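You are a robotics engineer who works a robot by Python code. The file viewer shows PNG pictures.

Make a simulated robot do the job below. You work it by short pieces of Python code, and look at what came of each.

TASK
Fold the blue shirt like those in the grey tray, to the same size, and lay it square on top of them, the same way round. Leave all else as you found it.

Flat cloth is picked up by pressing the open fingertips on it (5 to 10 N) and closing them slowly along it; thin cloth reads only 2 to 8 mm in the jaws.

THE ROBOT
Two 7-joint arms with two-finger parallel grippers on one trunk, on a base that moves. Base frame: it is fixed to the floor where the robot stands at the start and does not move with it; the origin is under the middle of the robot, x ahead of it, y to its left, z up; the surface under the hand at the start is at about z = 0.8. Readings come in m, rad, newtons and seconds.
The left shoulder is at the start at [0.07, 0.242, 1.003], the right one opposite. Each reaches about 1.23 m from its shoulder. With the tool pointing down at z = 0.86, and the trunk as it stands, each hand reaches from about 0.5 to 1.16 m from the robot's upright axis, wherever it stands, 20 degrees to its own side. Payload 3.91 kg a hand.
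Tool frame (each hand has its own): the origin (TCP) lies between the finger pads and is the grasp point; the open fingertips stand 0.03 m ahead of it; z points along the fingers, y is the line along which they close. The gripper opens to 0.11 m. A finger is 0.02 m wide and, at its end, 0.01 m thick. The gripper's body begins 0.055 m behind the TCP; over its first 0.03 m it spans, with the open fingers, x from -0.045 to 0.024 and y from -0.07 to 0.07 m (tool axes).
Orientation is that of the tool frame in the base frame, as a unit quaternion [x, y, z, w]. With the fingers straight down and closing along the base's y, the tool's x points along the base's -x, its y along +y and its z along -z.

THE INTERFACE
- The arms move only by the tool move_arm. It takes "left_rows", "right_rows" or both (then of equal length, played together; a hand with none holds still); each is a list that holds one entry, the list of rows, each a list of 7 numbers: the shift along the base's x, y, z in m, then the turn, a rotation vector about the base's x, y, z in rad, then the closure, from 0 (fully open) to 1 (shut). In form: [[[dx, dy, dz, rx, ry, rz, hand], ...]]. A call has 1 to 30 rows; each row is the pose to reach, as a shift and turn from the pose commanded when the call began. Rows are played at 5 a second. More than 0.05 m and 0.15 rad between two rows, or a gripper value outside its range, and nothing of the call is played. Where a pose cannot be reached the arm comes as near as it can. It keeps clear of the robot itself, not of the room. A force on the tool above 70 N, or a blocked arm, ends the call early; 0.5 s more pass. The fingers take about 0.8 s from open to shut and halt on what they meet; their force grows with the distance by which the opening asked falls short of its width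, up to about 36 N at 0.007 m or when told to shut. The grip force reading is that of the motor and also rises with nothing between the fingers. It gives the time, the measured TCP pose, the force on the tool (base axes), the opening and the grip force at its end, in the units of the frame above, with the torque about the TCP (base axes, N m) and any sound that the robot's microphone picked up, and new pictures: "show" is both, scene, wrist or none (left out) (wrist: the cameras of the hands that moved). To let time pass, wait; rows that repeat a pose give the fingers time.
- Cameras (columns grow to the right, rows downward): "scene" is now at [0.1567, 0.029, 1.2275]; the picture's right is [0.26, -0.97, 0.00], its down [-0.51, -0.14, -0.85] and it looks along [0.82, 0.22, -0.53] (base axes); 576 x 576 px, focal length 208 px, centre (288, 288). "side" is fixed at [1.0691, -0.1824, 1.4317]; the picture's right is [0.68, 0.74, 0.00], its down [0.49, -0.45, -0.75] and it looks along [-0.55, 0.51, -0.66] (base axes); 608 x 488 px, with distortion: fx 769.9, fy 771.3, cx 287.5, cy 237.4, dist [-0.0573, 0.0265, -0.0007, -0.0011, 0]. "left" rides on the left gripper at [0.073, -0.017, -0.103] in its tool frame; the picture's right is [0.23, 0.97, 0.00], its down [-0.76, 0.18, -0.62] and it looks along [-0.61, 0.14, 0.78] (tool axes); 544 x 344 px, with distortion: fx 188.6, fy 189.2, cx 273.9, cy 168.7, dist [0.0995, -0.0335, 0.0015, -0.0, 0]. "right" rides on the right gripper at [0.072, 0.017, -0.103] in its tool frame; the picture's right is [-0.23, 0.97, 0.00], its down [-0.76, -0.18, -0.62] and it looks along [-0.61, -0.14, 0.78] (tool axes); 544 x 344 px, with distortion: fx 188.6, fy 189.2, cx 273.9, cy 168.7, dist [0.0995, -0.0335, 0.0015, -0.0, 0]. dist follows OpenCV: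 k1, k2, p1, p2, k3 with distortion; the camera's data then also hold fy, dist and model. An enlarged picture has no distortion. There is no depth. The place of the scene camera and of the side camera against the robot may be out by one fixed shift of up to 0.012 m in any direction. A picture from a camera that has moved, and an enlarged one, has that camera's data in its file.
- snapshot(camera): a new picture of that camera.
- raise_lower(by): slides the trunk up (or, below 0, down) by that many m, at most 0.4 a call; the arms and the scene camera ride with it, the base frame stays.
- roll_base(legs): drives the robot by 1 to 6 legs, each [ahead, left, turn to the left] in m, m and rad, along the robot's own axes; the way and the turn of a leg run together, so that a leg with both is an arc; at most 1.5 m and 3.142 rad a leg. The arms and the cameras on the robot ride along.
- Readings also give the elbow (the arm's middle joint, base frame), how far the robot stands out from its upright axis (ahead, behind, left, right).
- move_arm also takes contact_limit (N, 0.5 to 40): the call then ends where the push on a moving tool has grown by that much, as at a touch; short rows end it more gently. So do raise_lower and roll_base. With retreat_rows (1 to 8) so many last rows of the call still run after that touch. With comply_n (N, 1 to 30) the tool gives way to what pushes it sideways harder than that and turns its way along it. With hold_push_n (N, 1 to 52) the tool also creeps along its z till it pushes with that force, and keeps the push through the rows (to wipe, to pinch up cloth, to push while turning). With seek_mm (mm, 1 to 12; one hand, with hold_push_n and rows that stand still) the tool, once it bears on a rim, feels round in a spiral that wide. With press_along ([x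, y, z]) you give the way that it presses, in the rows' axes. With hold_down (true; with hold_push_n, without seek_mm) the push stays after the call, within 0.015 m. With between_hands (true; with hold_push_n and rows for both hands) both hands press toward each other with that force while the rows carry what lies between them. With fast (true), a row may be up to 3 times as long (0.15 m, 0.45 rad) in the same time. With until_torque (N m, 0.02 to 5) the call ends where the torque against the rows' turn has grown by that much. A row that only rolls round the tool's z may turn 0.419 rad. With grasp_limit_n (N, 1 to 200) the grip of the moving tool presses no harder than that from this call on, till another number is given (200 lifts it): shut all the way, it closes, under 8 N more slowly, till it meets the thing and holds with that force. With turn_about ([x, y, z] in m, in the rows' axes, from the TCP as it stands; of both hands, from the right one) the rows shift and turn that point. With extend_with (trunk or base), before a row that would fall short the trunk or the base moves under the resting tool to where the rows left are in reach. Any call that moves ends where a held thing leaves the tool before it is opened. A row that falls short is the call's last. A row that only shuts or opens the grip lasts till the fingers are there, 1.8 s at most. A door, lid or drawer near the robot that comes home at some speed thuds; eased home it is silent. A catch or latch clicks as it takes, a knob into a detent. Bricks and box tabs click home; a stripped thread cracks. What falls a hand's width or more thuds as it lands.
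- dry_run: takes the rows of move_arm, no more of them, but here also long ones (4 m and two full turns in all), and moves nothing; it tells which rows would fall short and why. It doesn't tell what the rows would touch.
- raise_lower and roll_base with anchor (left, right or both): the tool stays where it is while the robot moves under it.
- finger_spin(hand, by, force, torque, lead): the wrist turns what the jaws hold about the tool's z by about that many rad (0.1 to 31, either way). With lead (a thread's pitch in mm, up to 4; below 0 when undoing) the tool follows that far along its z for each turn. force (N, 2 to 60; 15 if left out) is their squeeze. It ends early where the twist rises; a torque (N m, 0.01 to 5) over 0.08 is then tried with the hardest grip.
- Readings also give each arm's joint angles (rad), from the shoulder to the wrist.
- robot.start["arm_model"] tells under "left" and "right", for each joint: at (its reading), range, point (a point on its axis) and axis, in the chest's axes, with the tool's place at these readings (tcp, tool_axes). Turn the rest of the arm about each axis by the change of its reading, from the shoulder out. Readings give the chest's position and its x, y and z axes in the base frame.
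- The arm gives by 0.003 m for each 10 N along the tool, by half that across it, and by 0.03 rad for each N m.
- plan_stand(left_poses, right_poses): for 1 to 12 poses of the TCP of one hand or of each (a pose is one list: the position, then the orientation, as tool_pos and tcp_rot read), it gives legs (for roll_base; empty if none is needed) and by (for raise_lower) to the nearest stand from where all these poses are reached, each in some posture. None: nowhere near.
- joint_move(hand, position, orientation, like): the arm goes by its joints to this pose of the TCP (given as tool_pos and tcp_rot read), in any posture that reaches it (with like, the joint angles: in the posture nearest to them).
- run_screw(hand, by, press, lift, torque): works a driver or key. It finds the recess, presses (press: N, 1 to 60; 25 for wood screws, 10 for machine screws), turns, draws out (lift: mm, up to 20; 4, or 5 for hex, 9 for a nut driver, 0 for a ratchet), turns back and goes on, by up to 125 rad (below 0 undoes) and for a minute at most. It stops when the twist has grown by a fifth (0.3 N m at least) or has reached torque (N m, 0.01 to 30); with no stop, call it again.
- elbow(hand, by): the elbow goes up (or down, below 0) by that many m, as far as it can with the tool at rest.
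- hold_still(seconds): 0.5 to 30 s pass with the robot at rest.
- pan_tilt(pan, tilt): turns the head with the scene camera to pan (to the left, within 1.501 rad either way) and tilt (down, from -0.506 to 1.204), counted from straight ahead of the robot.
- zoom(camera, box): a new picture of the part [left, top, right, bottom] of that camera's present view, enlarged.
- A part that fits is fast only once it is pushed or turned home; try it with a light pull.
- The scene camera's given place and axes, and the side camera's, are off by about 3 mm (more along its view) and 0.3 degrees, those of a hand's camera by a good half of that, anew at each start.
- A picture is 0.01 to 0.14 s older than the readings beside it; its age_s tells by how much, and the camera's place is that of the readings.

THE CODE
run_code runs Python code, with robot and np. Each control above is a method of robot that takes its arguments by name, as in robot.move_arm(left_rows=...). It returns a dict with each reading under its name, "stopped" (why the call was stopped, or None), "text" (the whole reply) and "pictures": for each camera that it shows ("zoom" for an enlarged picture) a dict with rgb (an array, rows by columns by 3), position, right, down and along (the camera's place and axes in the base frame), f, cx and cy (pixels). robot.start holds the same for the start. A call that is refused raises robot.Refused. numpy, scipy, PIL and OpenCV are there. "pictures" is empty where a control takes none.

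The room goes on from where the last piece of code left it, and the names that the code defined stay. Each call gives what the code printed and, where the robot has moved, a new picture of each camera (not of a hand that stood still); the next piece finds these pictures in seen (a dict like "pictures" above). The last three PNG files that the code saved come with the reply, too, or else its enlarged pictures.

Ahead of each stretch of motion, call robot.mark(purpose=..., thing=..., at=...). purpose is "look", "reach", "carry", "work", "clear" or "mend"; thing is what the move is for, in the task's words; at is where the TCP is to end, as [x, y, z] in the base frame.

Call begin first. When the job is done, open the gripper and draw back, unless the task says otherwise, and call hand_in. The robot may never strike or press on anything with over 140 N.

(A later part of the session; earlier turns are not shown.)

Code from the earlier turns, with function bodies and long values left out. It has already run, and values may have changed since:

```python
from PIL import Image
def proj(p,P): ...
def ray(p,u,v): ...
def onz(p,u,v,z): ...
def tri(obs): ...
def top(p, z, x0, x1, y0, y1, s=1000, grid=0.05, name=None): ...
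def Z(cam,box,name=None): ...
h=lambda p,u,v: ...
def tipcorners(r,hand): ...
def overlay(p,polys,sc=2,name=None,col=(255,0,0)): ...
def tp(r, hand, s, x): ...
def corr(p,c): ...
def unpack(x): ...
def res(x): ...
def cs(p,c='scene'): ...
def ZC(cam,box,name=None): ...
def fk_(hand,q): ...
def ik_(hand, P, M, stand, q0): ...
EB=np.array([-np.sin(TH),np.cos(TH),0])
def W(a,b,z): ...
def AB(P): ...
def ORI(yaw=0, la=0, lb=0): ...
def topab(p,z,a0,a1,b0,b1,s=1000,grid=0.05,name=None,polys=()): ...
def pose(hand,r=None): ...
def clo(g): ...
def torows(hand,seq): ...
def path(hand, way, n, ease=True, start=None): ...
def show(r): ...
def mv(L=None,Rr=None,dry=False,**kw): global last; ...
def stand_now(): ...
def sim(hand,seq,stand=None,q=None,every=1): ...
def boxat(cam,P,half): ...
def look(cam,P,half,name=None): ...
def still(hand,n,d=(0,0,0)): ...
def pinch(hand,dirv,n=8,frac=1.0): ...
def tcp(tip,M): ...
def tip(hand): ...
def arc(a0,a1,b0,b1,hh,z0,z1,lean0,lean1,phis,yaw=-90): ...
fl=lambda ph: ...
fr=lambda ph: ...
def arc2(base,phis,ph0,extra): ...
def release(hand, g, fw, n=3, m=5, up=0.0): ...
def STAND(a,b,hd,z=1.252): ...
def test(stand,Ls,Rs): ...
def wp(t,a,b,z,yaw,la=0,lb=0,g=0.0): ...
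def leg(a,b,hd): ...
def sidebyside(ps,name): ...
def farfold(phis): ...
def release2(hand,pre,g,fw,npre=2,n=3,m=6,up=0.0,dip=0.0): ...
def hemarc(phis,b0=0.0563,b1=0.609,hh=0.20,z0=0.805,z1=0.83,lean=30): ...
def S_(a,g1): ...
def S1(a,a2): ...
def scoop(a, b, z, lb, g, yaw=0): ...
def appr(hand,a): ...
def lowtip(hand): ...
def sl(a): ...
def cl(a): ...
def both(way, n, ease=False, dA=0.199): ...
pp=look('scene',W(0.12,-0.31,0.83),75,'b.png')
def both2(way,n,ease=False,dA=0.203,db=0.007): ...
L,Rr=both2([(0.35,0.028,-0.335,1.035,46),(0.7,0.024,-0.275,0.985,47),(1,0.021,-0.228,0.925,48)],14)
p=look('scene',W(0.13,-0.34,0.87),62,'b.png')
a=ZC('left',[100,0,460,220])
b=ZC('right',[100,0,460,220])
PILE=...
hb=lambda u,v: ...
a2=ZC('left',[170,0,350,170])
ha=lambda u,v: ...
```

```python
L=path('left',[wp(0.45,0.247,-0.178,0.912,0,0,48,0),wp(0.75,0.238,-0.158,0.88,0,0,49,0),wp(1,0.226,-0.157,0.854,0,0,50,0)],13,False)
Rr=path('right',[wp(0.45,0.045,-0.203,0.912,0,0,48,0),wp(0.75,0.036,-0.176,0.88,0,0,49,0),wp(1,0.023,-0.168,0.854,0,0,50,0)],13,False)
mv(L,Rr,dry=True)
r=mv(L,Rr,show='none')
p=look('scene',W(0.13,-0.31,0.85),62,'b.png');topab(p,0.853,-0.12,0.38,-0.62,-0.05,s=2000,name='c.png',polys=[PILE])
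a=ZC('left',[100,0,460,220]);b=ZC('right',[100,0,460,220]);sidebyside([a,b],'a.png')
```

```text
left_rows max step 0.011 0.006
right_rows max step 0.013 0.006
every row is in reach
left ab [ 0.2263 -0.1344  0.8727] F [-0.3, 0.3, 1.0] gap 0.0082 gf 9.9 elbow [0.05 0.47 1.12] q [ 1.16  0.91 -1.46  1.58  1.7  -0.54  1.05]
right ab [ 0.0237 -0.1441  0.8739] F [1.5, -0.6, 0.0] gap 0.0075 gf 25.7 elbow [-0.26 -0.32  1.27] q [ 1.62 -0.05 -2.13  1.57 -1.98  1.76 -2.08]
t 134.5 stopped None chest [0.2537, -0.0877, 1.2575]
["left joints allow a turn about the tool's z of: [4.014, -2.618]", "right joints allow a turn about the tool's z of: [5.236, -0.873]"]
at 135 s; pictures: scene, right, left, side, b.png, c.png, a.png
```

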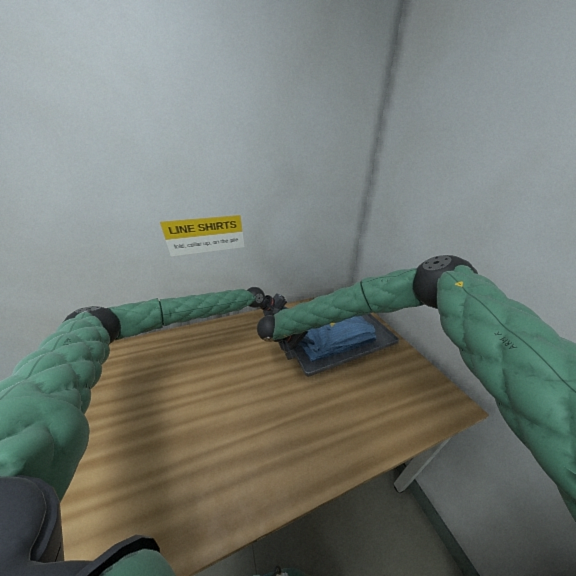

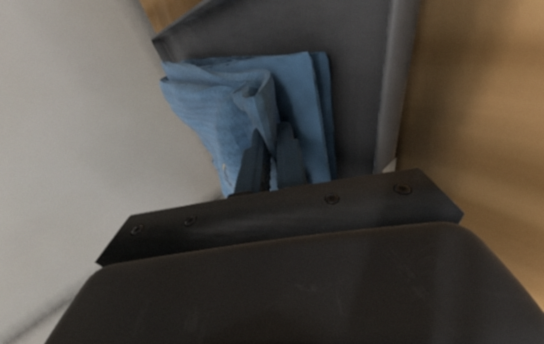

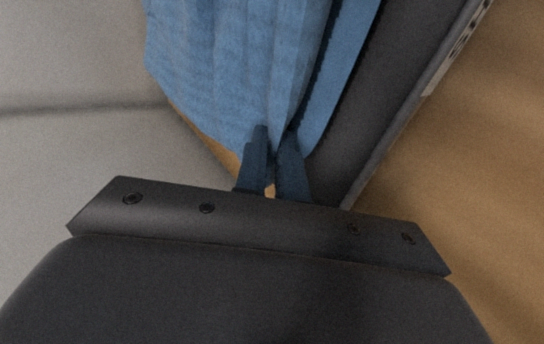

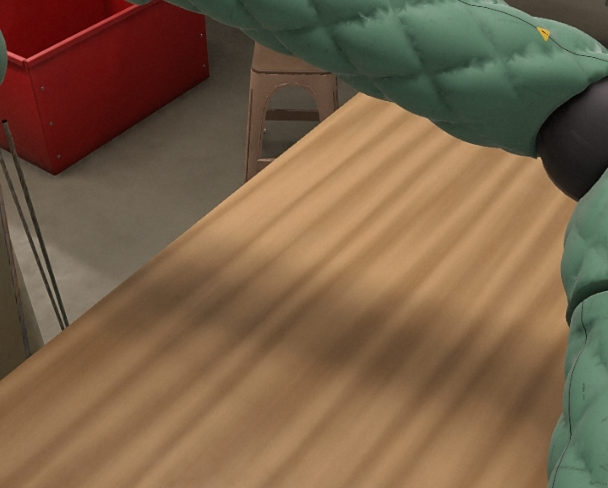

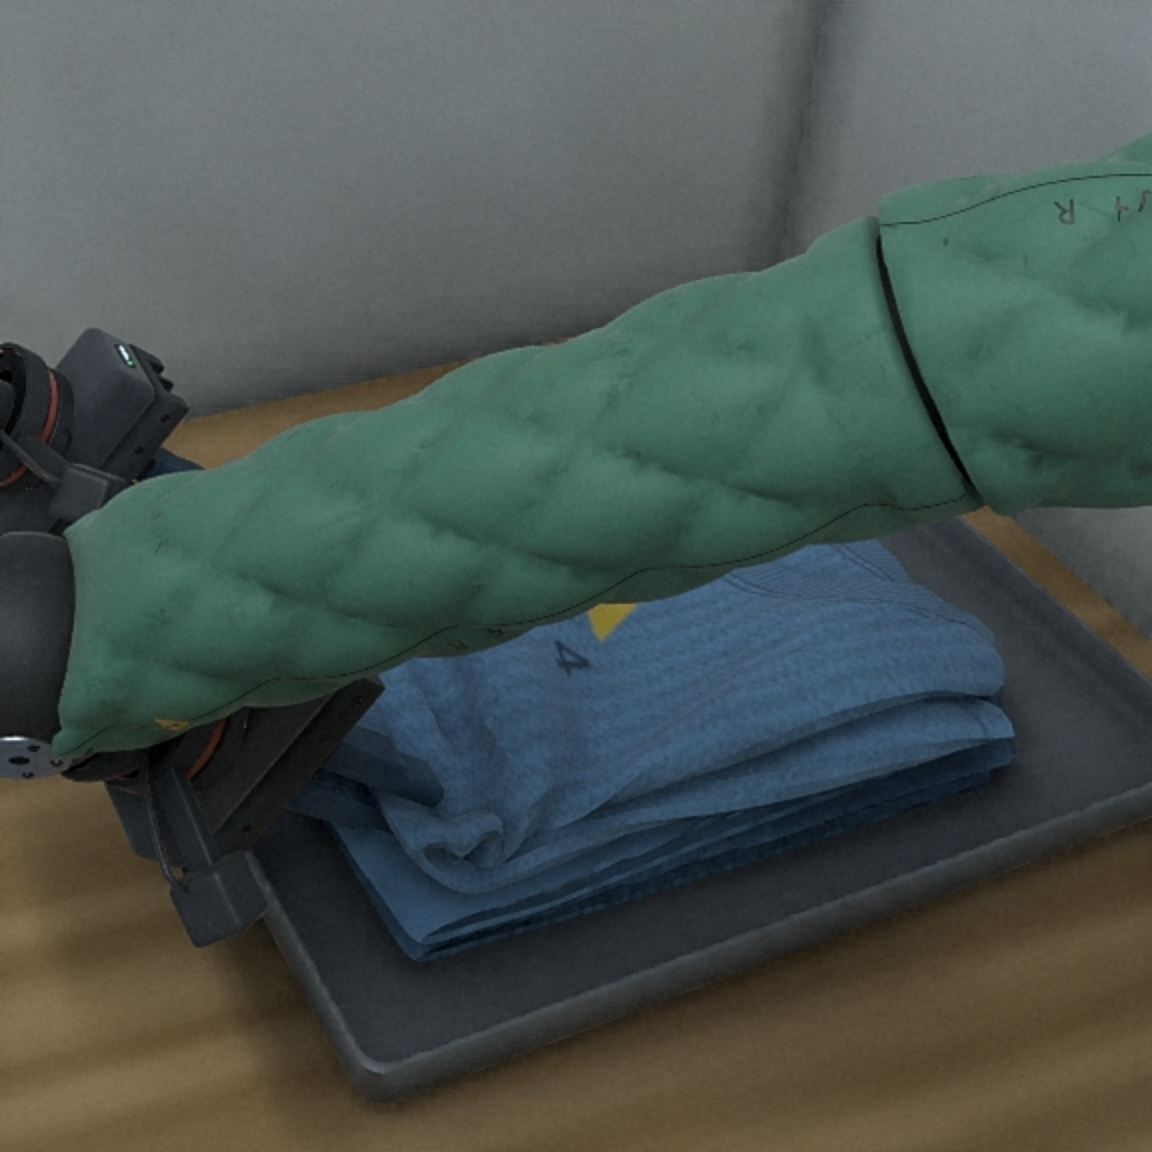

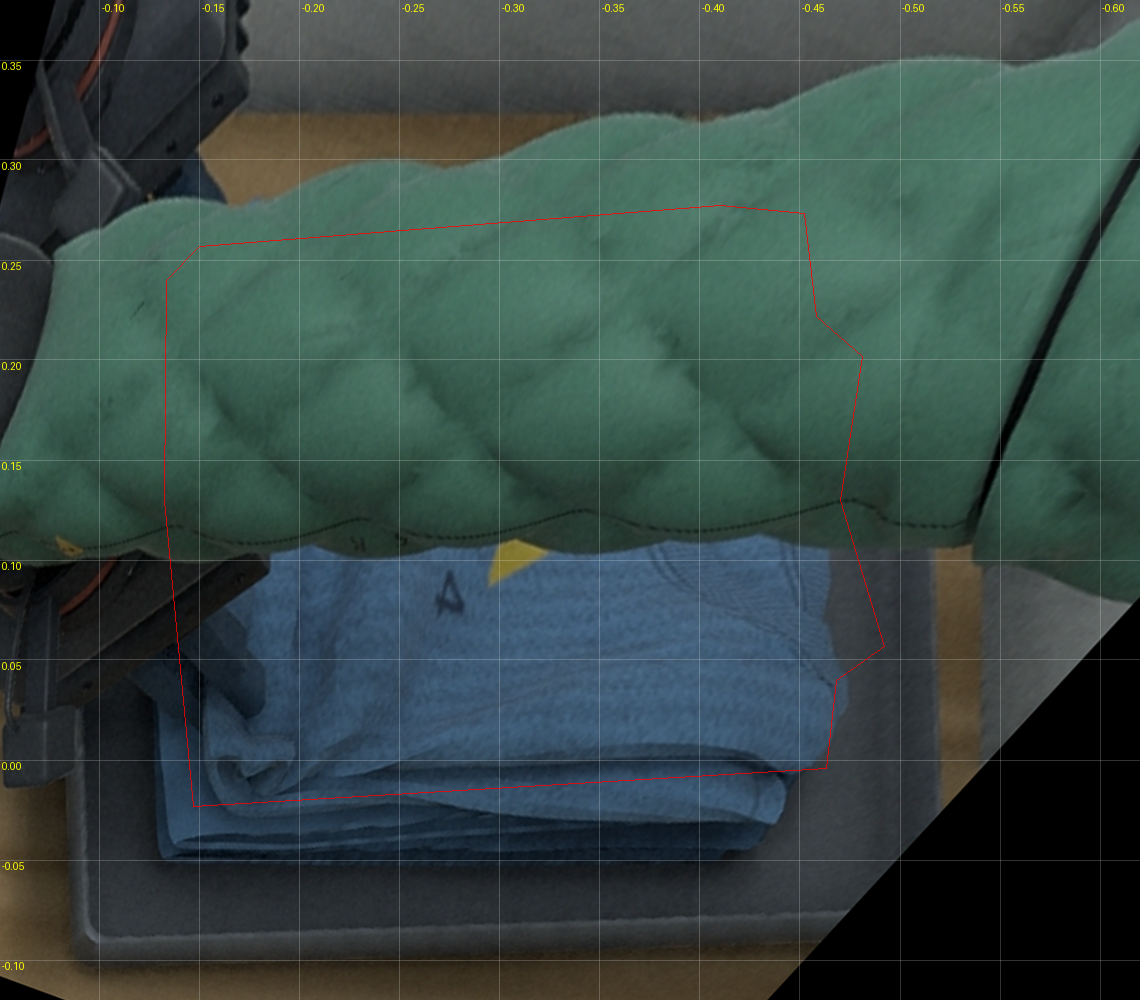

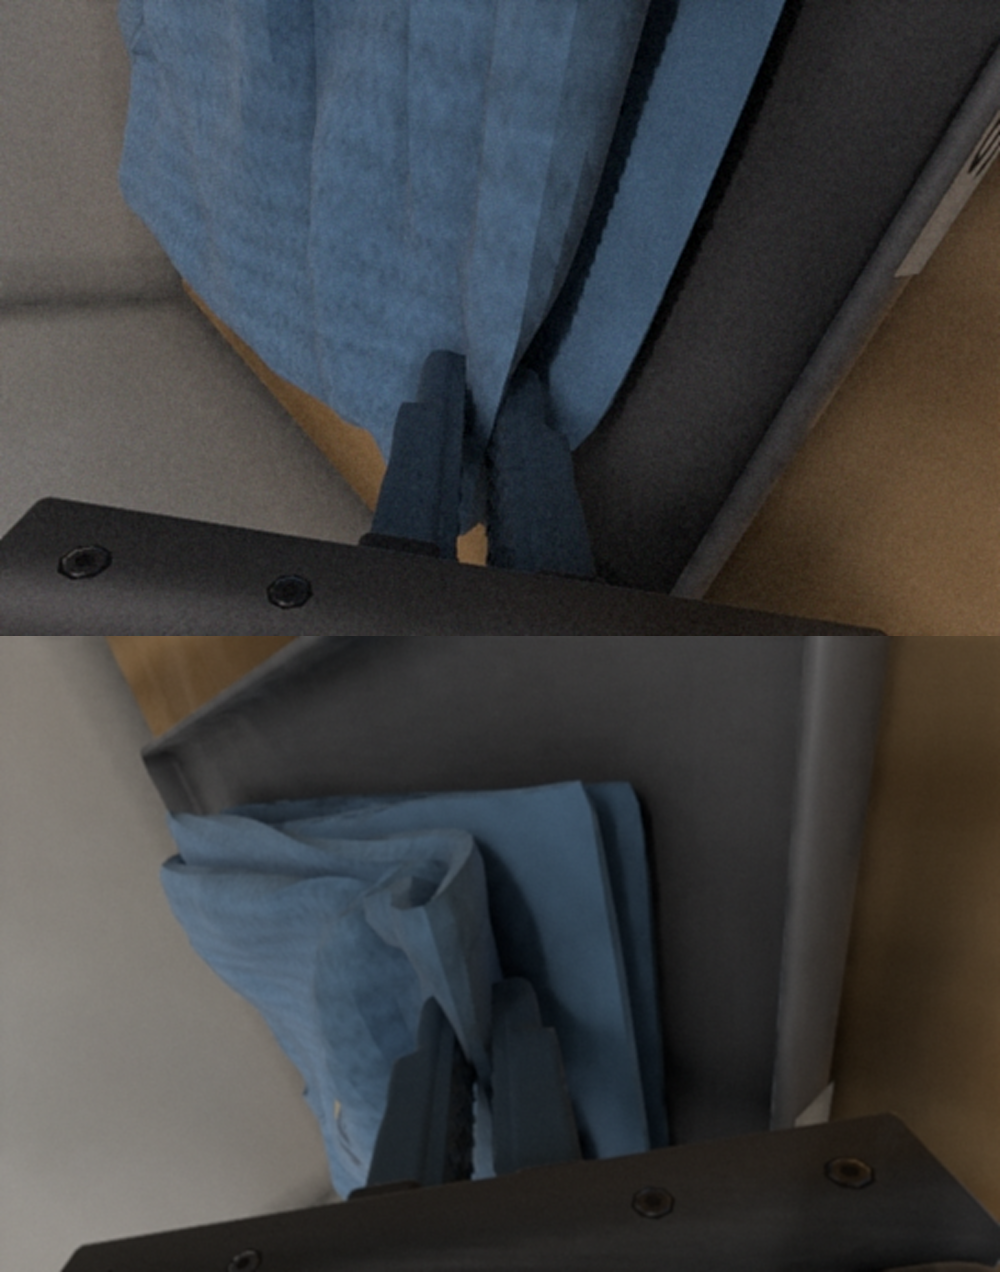

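```python
def away(hand,a,b,endp):
    s=release2(hand,EB*0.005,0.034,EB*0.055,npre=1,n=3,m=4,up=0.004)
    P,M,c=s[-1]
    return s+path(hand,[wp(0.25,a,b,0.93,0,0,40,0.06),wp(1,*endp,0,0,8,0.11)],15,True,start=(P,M,c))
L=away('left',0.222,-0.05,(0.14,0.10,1.15));Rr=away('right',0.018,-0.065,(-0.06,-0.03,1.17))
mv(L,Rr,dry=True);sim('right',Rr,every=8)
robot.mark(purpose='clear',thing='folded blue shirt',at=list(map(float,L[-1][0])))
r=mv(L,Rr,show='none')
p=look('scene',W(0.13,-0.31,0.85),62,'b.png');topab(p,0.855,-0.12,0.38,-0.62,-0.05,s=2000,name='c.png',polys=[PILE])
```

```text
left_rows max step 0.032 0.064
right_rows max step 0.029 0.064
every row is in reach
right [ 0.024 -0.106  0.886] err 0.0001 q [ 1.61 -0.09 -2.12  1.55 -1.95  1.79 -2.07] elbow [-0.24 -0.3   1.26]
right [ 0.002 -0.04   1.014] err 0.0 q [ 1.68  0.   -1.85  1.7  -1.75  1.77 -2.07] elbow [-0.27 -0.34  1.31]
right [-0.06  -0.026  1.2  ] err 0.0002 q [ 1.75  0.19 -1.51  1.86 -1.44  1.73 -2.08] elbow [-0.33 -0.42  1.36]
left ab [0.1396 0.1044 1.1802] F [0.1, 0.1, 0.0] gap 0.11 gf 0.1 elbow [0.01 0.61 1.28] q [ 1.67  1.22 -1.45  2.    1.7  -1.61  1.42]
right ab [-0.0609 -0.026   1.1993] F [0.0, 0.1, -0.3] gap 0.11 gf 0.1 elbow [-0.35 -0.42  1.39] q [ 1.81  0.2  -1.54  1.87 -1.4   1.69 -2.07]
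t 140.7 stopped None chest [0.2518, -0.0872, 1.257]
["left joints allow a turn about the tool's z of: [4.363, -1.571]", "right joints allow a turn about the tool's z of: [5.76, -0.873]"]
at 141 s; pictures: scene, right, left, side, b.png, c.png
```

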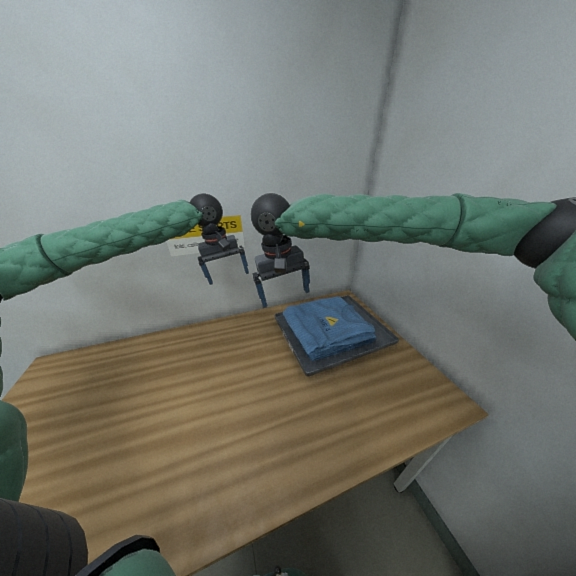

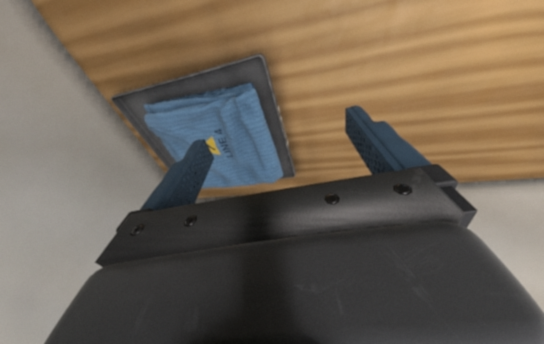

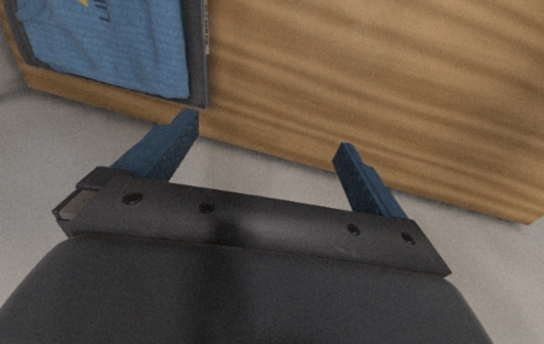

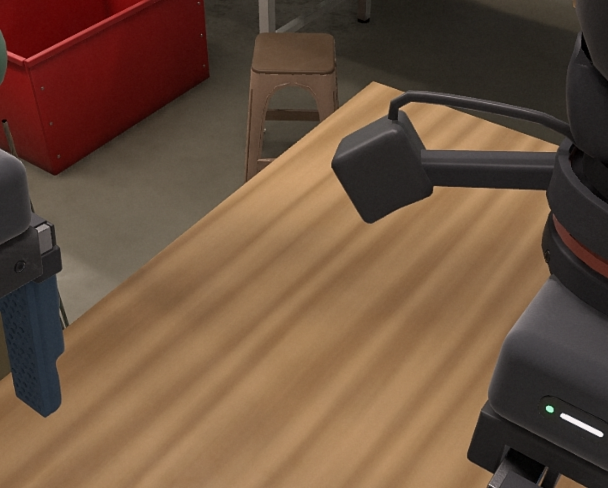

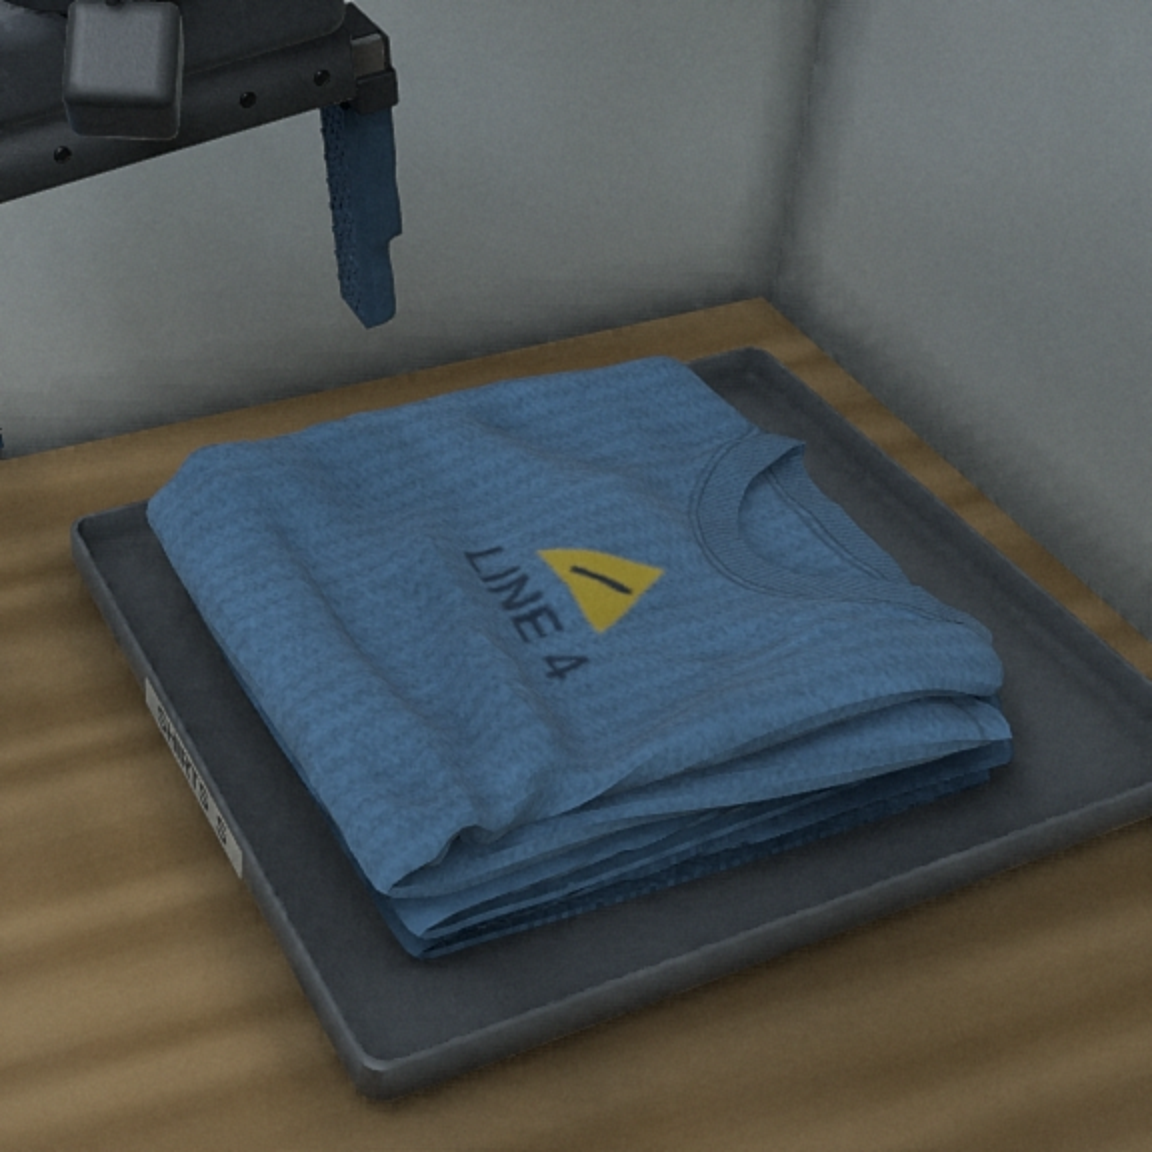

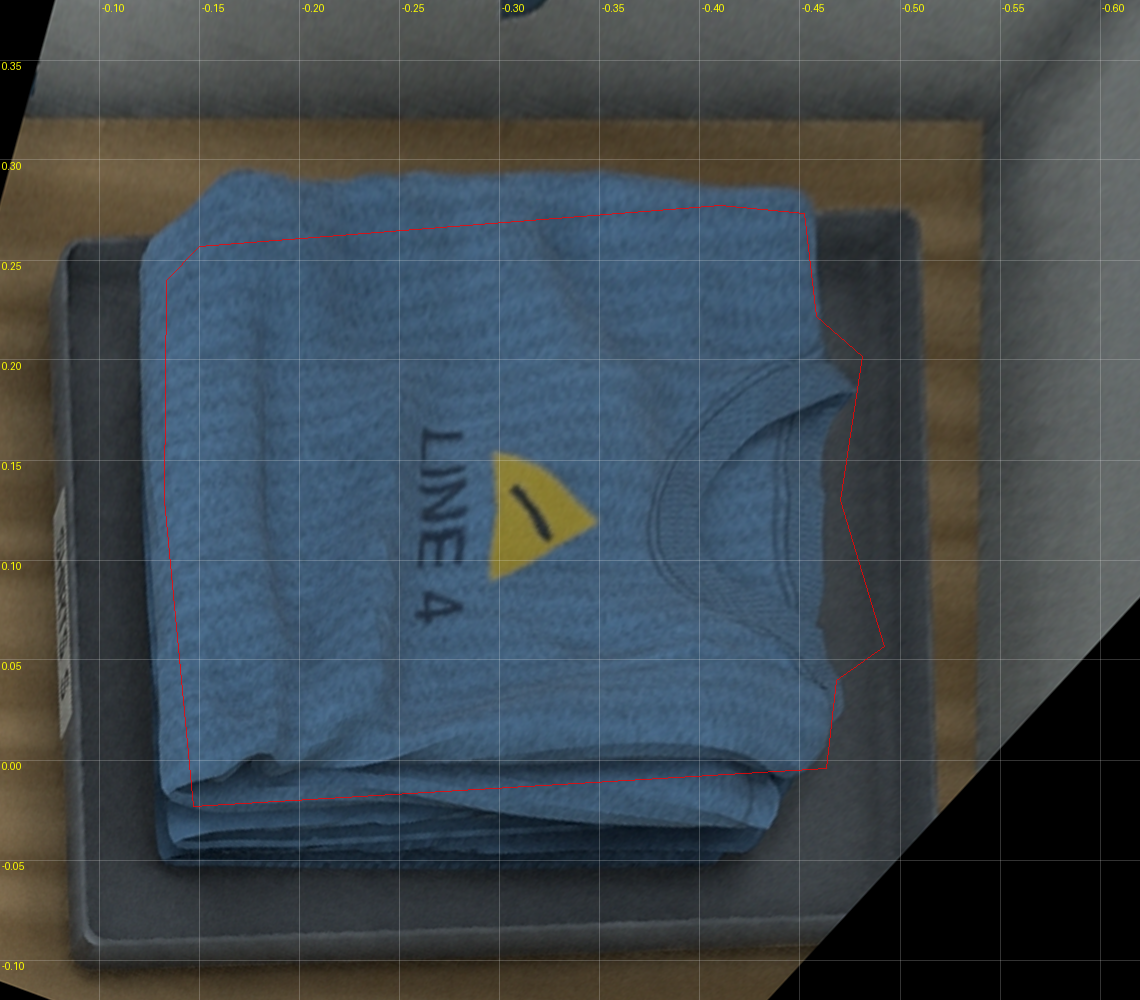

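```python
a=ZC('left',[0,0,230,145],'a.png');b=ZC('right',[105,45,315,200],'b.png')
I=Image.new('RGB',(1400,560))
I.paste(topab(a,0.86,-0.08,0.32,-0.55,-0.05,s=1400,polys=[PILE]),(0,0));I.paste(topab(b,0.86,-0.08,0.32,-0.55,-0.05,s=1400,polys=[PILE]),(700,0));I.save('c.png')
```

```text
at 141 s; pictures: a.png, b.png, c.png
```

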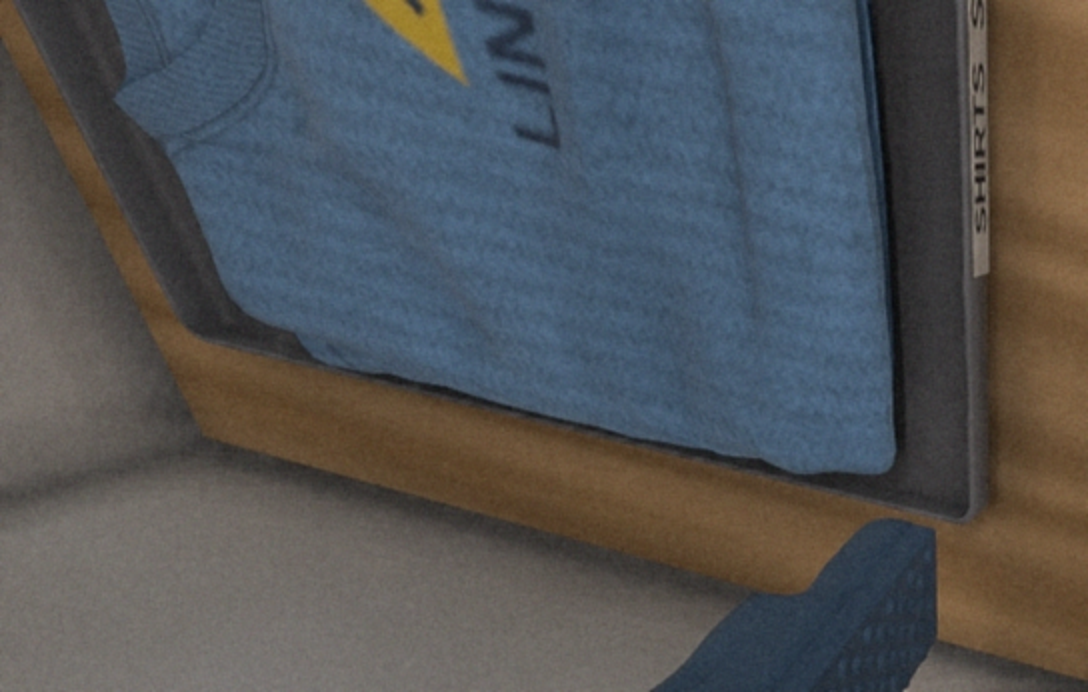

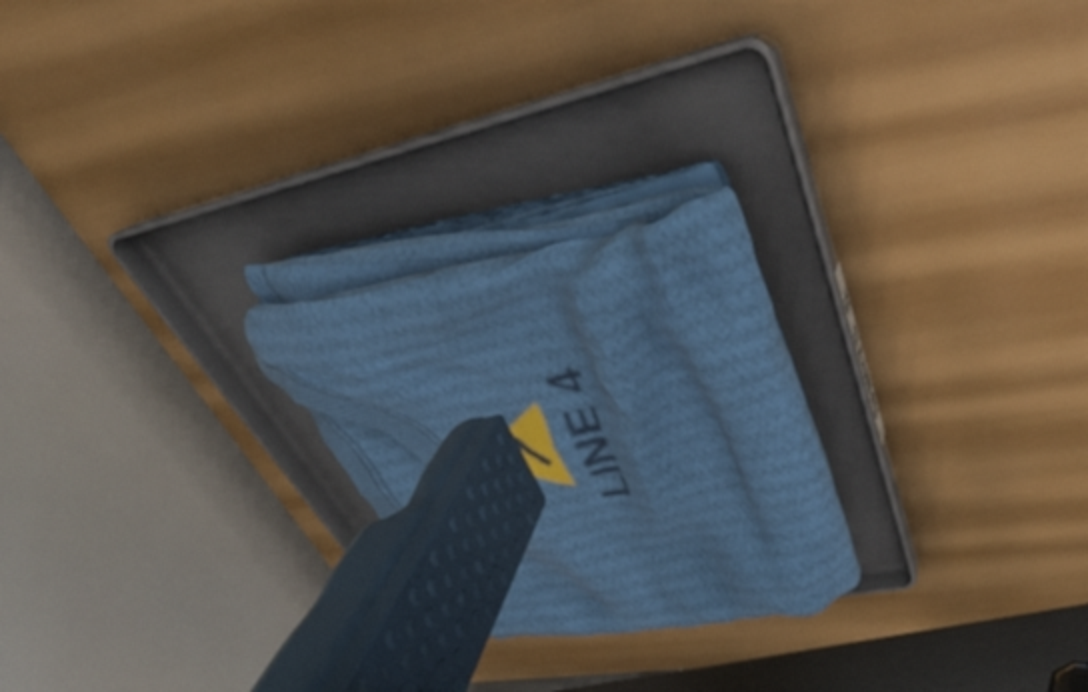

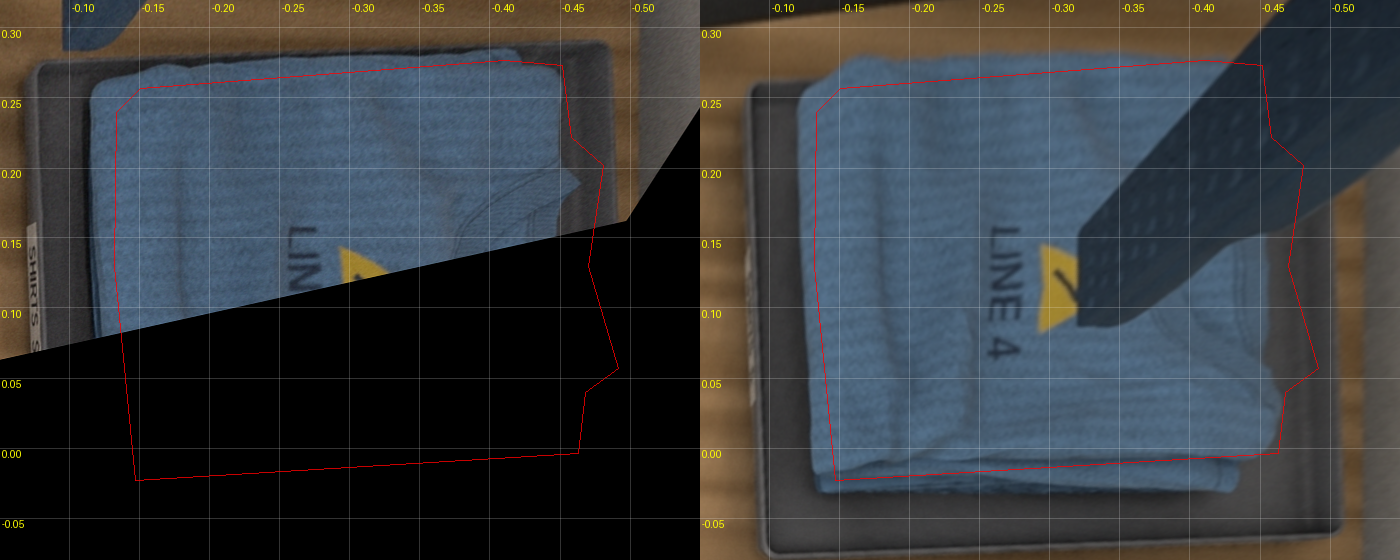

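```python
for k,o in {'fold near':[h(p,388,893),h(b,733,188)],'fold far':[h(p,148,510),h(b,859,584),h(a,893,465)],'hem near':[h(p,1012,738),h(b,246,267)],'shoulder near':[h(p,1002,680),h(b,245,320)],'shoulder far':[h(p,680,360),h(a,237,305)],'collar far':[h(p,806,446),h(a,114,99)],'logo far':[h(p,537,550),h(a,469,86),h(b,576,486)],'logo near':[h(p,600,634),h(b,537,402)],'far bump':[h(p,205,447),h(a,800,473),h(b,812,614)],'pile corner':[h(p,420,937),h(b,716,163)],'tray NR':[h(b,112,241),h(pp,1107,685)]}.items():
    X,e=tri(o);print(k,AB(X).round(3),e)
print(AB(onz(*h(p,372,1068),0.824)),AB(onz(*h(pp,400,943),0.824)))
```

```text
fold near [-0.014 -0.135  0.851] [array([-1.9,  0.5]), array([-1.6,  0.2])]
fold far [ 0.264 -0.125  0.846] [array([-1.3, -0.2]), array([ 0.4, -1.7]), array([-2.5,  1.1])]
hem near [-0.026 -0.444  0.844] [array([ 0.2, -0.3]), array([ 0.3, -0.1])]
shoulder near [ 0.002 -0.461  0.85 ] [array([ 0.9, -1.3]), array([ 1.1, -0.6])]
shoulder far [ 0.269 -0.451  0.86 ] [array([-0.5,  1.1]), array([-1.7,  0.4])]
collar far [ 0.194 -0.488  0.842] [array([-0.1,  0.2]), array([-0.4,  0.1])]
logo far [ 0.145 -0.29   0.863] [array([-0.7,  0.9]), array([-2.3,  0.3]), array([ 0.2, -0.3])]
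logo near [ 0.082 -0.29   0.862] [array([-0.4,  0.3]), array([-0.3,  0.2])]
far bump [ 0.268 -0.158  0.874] [array([-1.8,  1.8]), array([-2.1,  0.1]), array([-0.5,  0.4])]
pile corner [-0.022 -0.147  0.828] [array([-1.8,  0.5]), array([-1.4,  0.2])]
tray NR [-0.053 -0.549  0.822] [array([-0.4,  0.4]), array([-0.3,  0.5])]
[-0.0703 -0.1049  0.824 ] [-0.0692 -0.1042  0.824 ]
at 141 s; pictures: none, as the robot has not moved
```

Request:
hand_in()

```text
Handed in.
```

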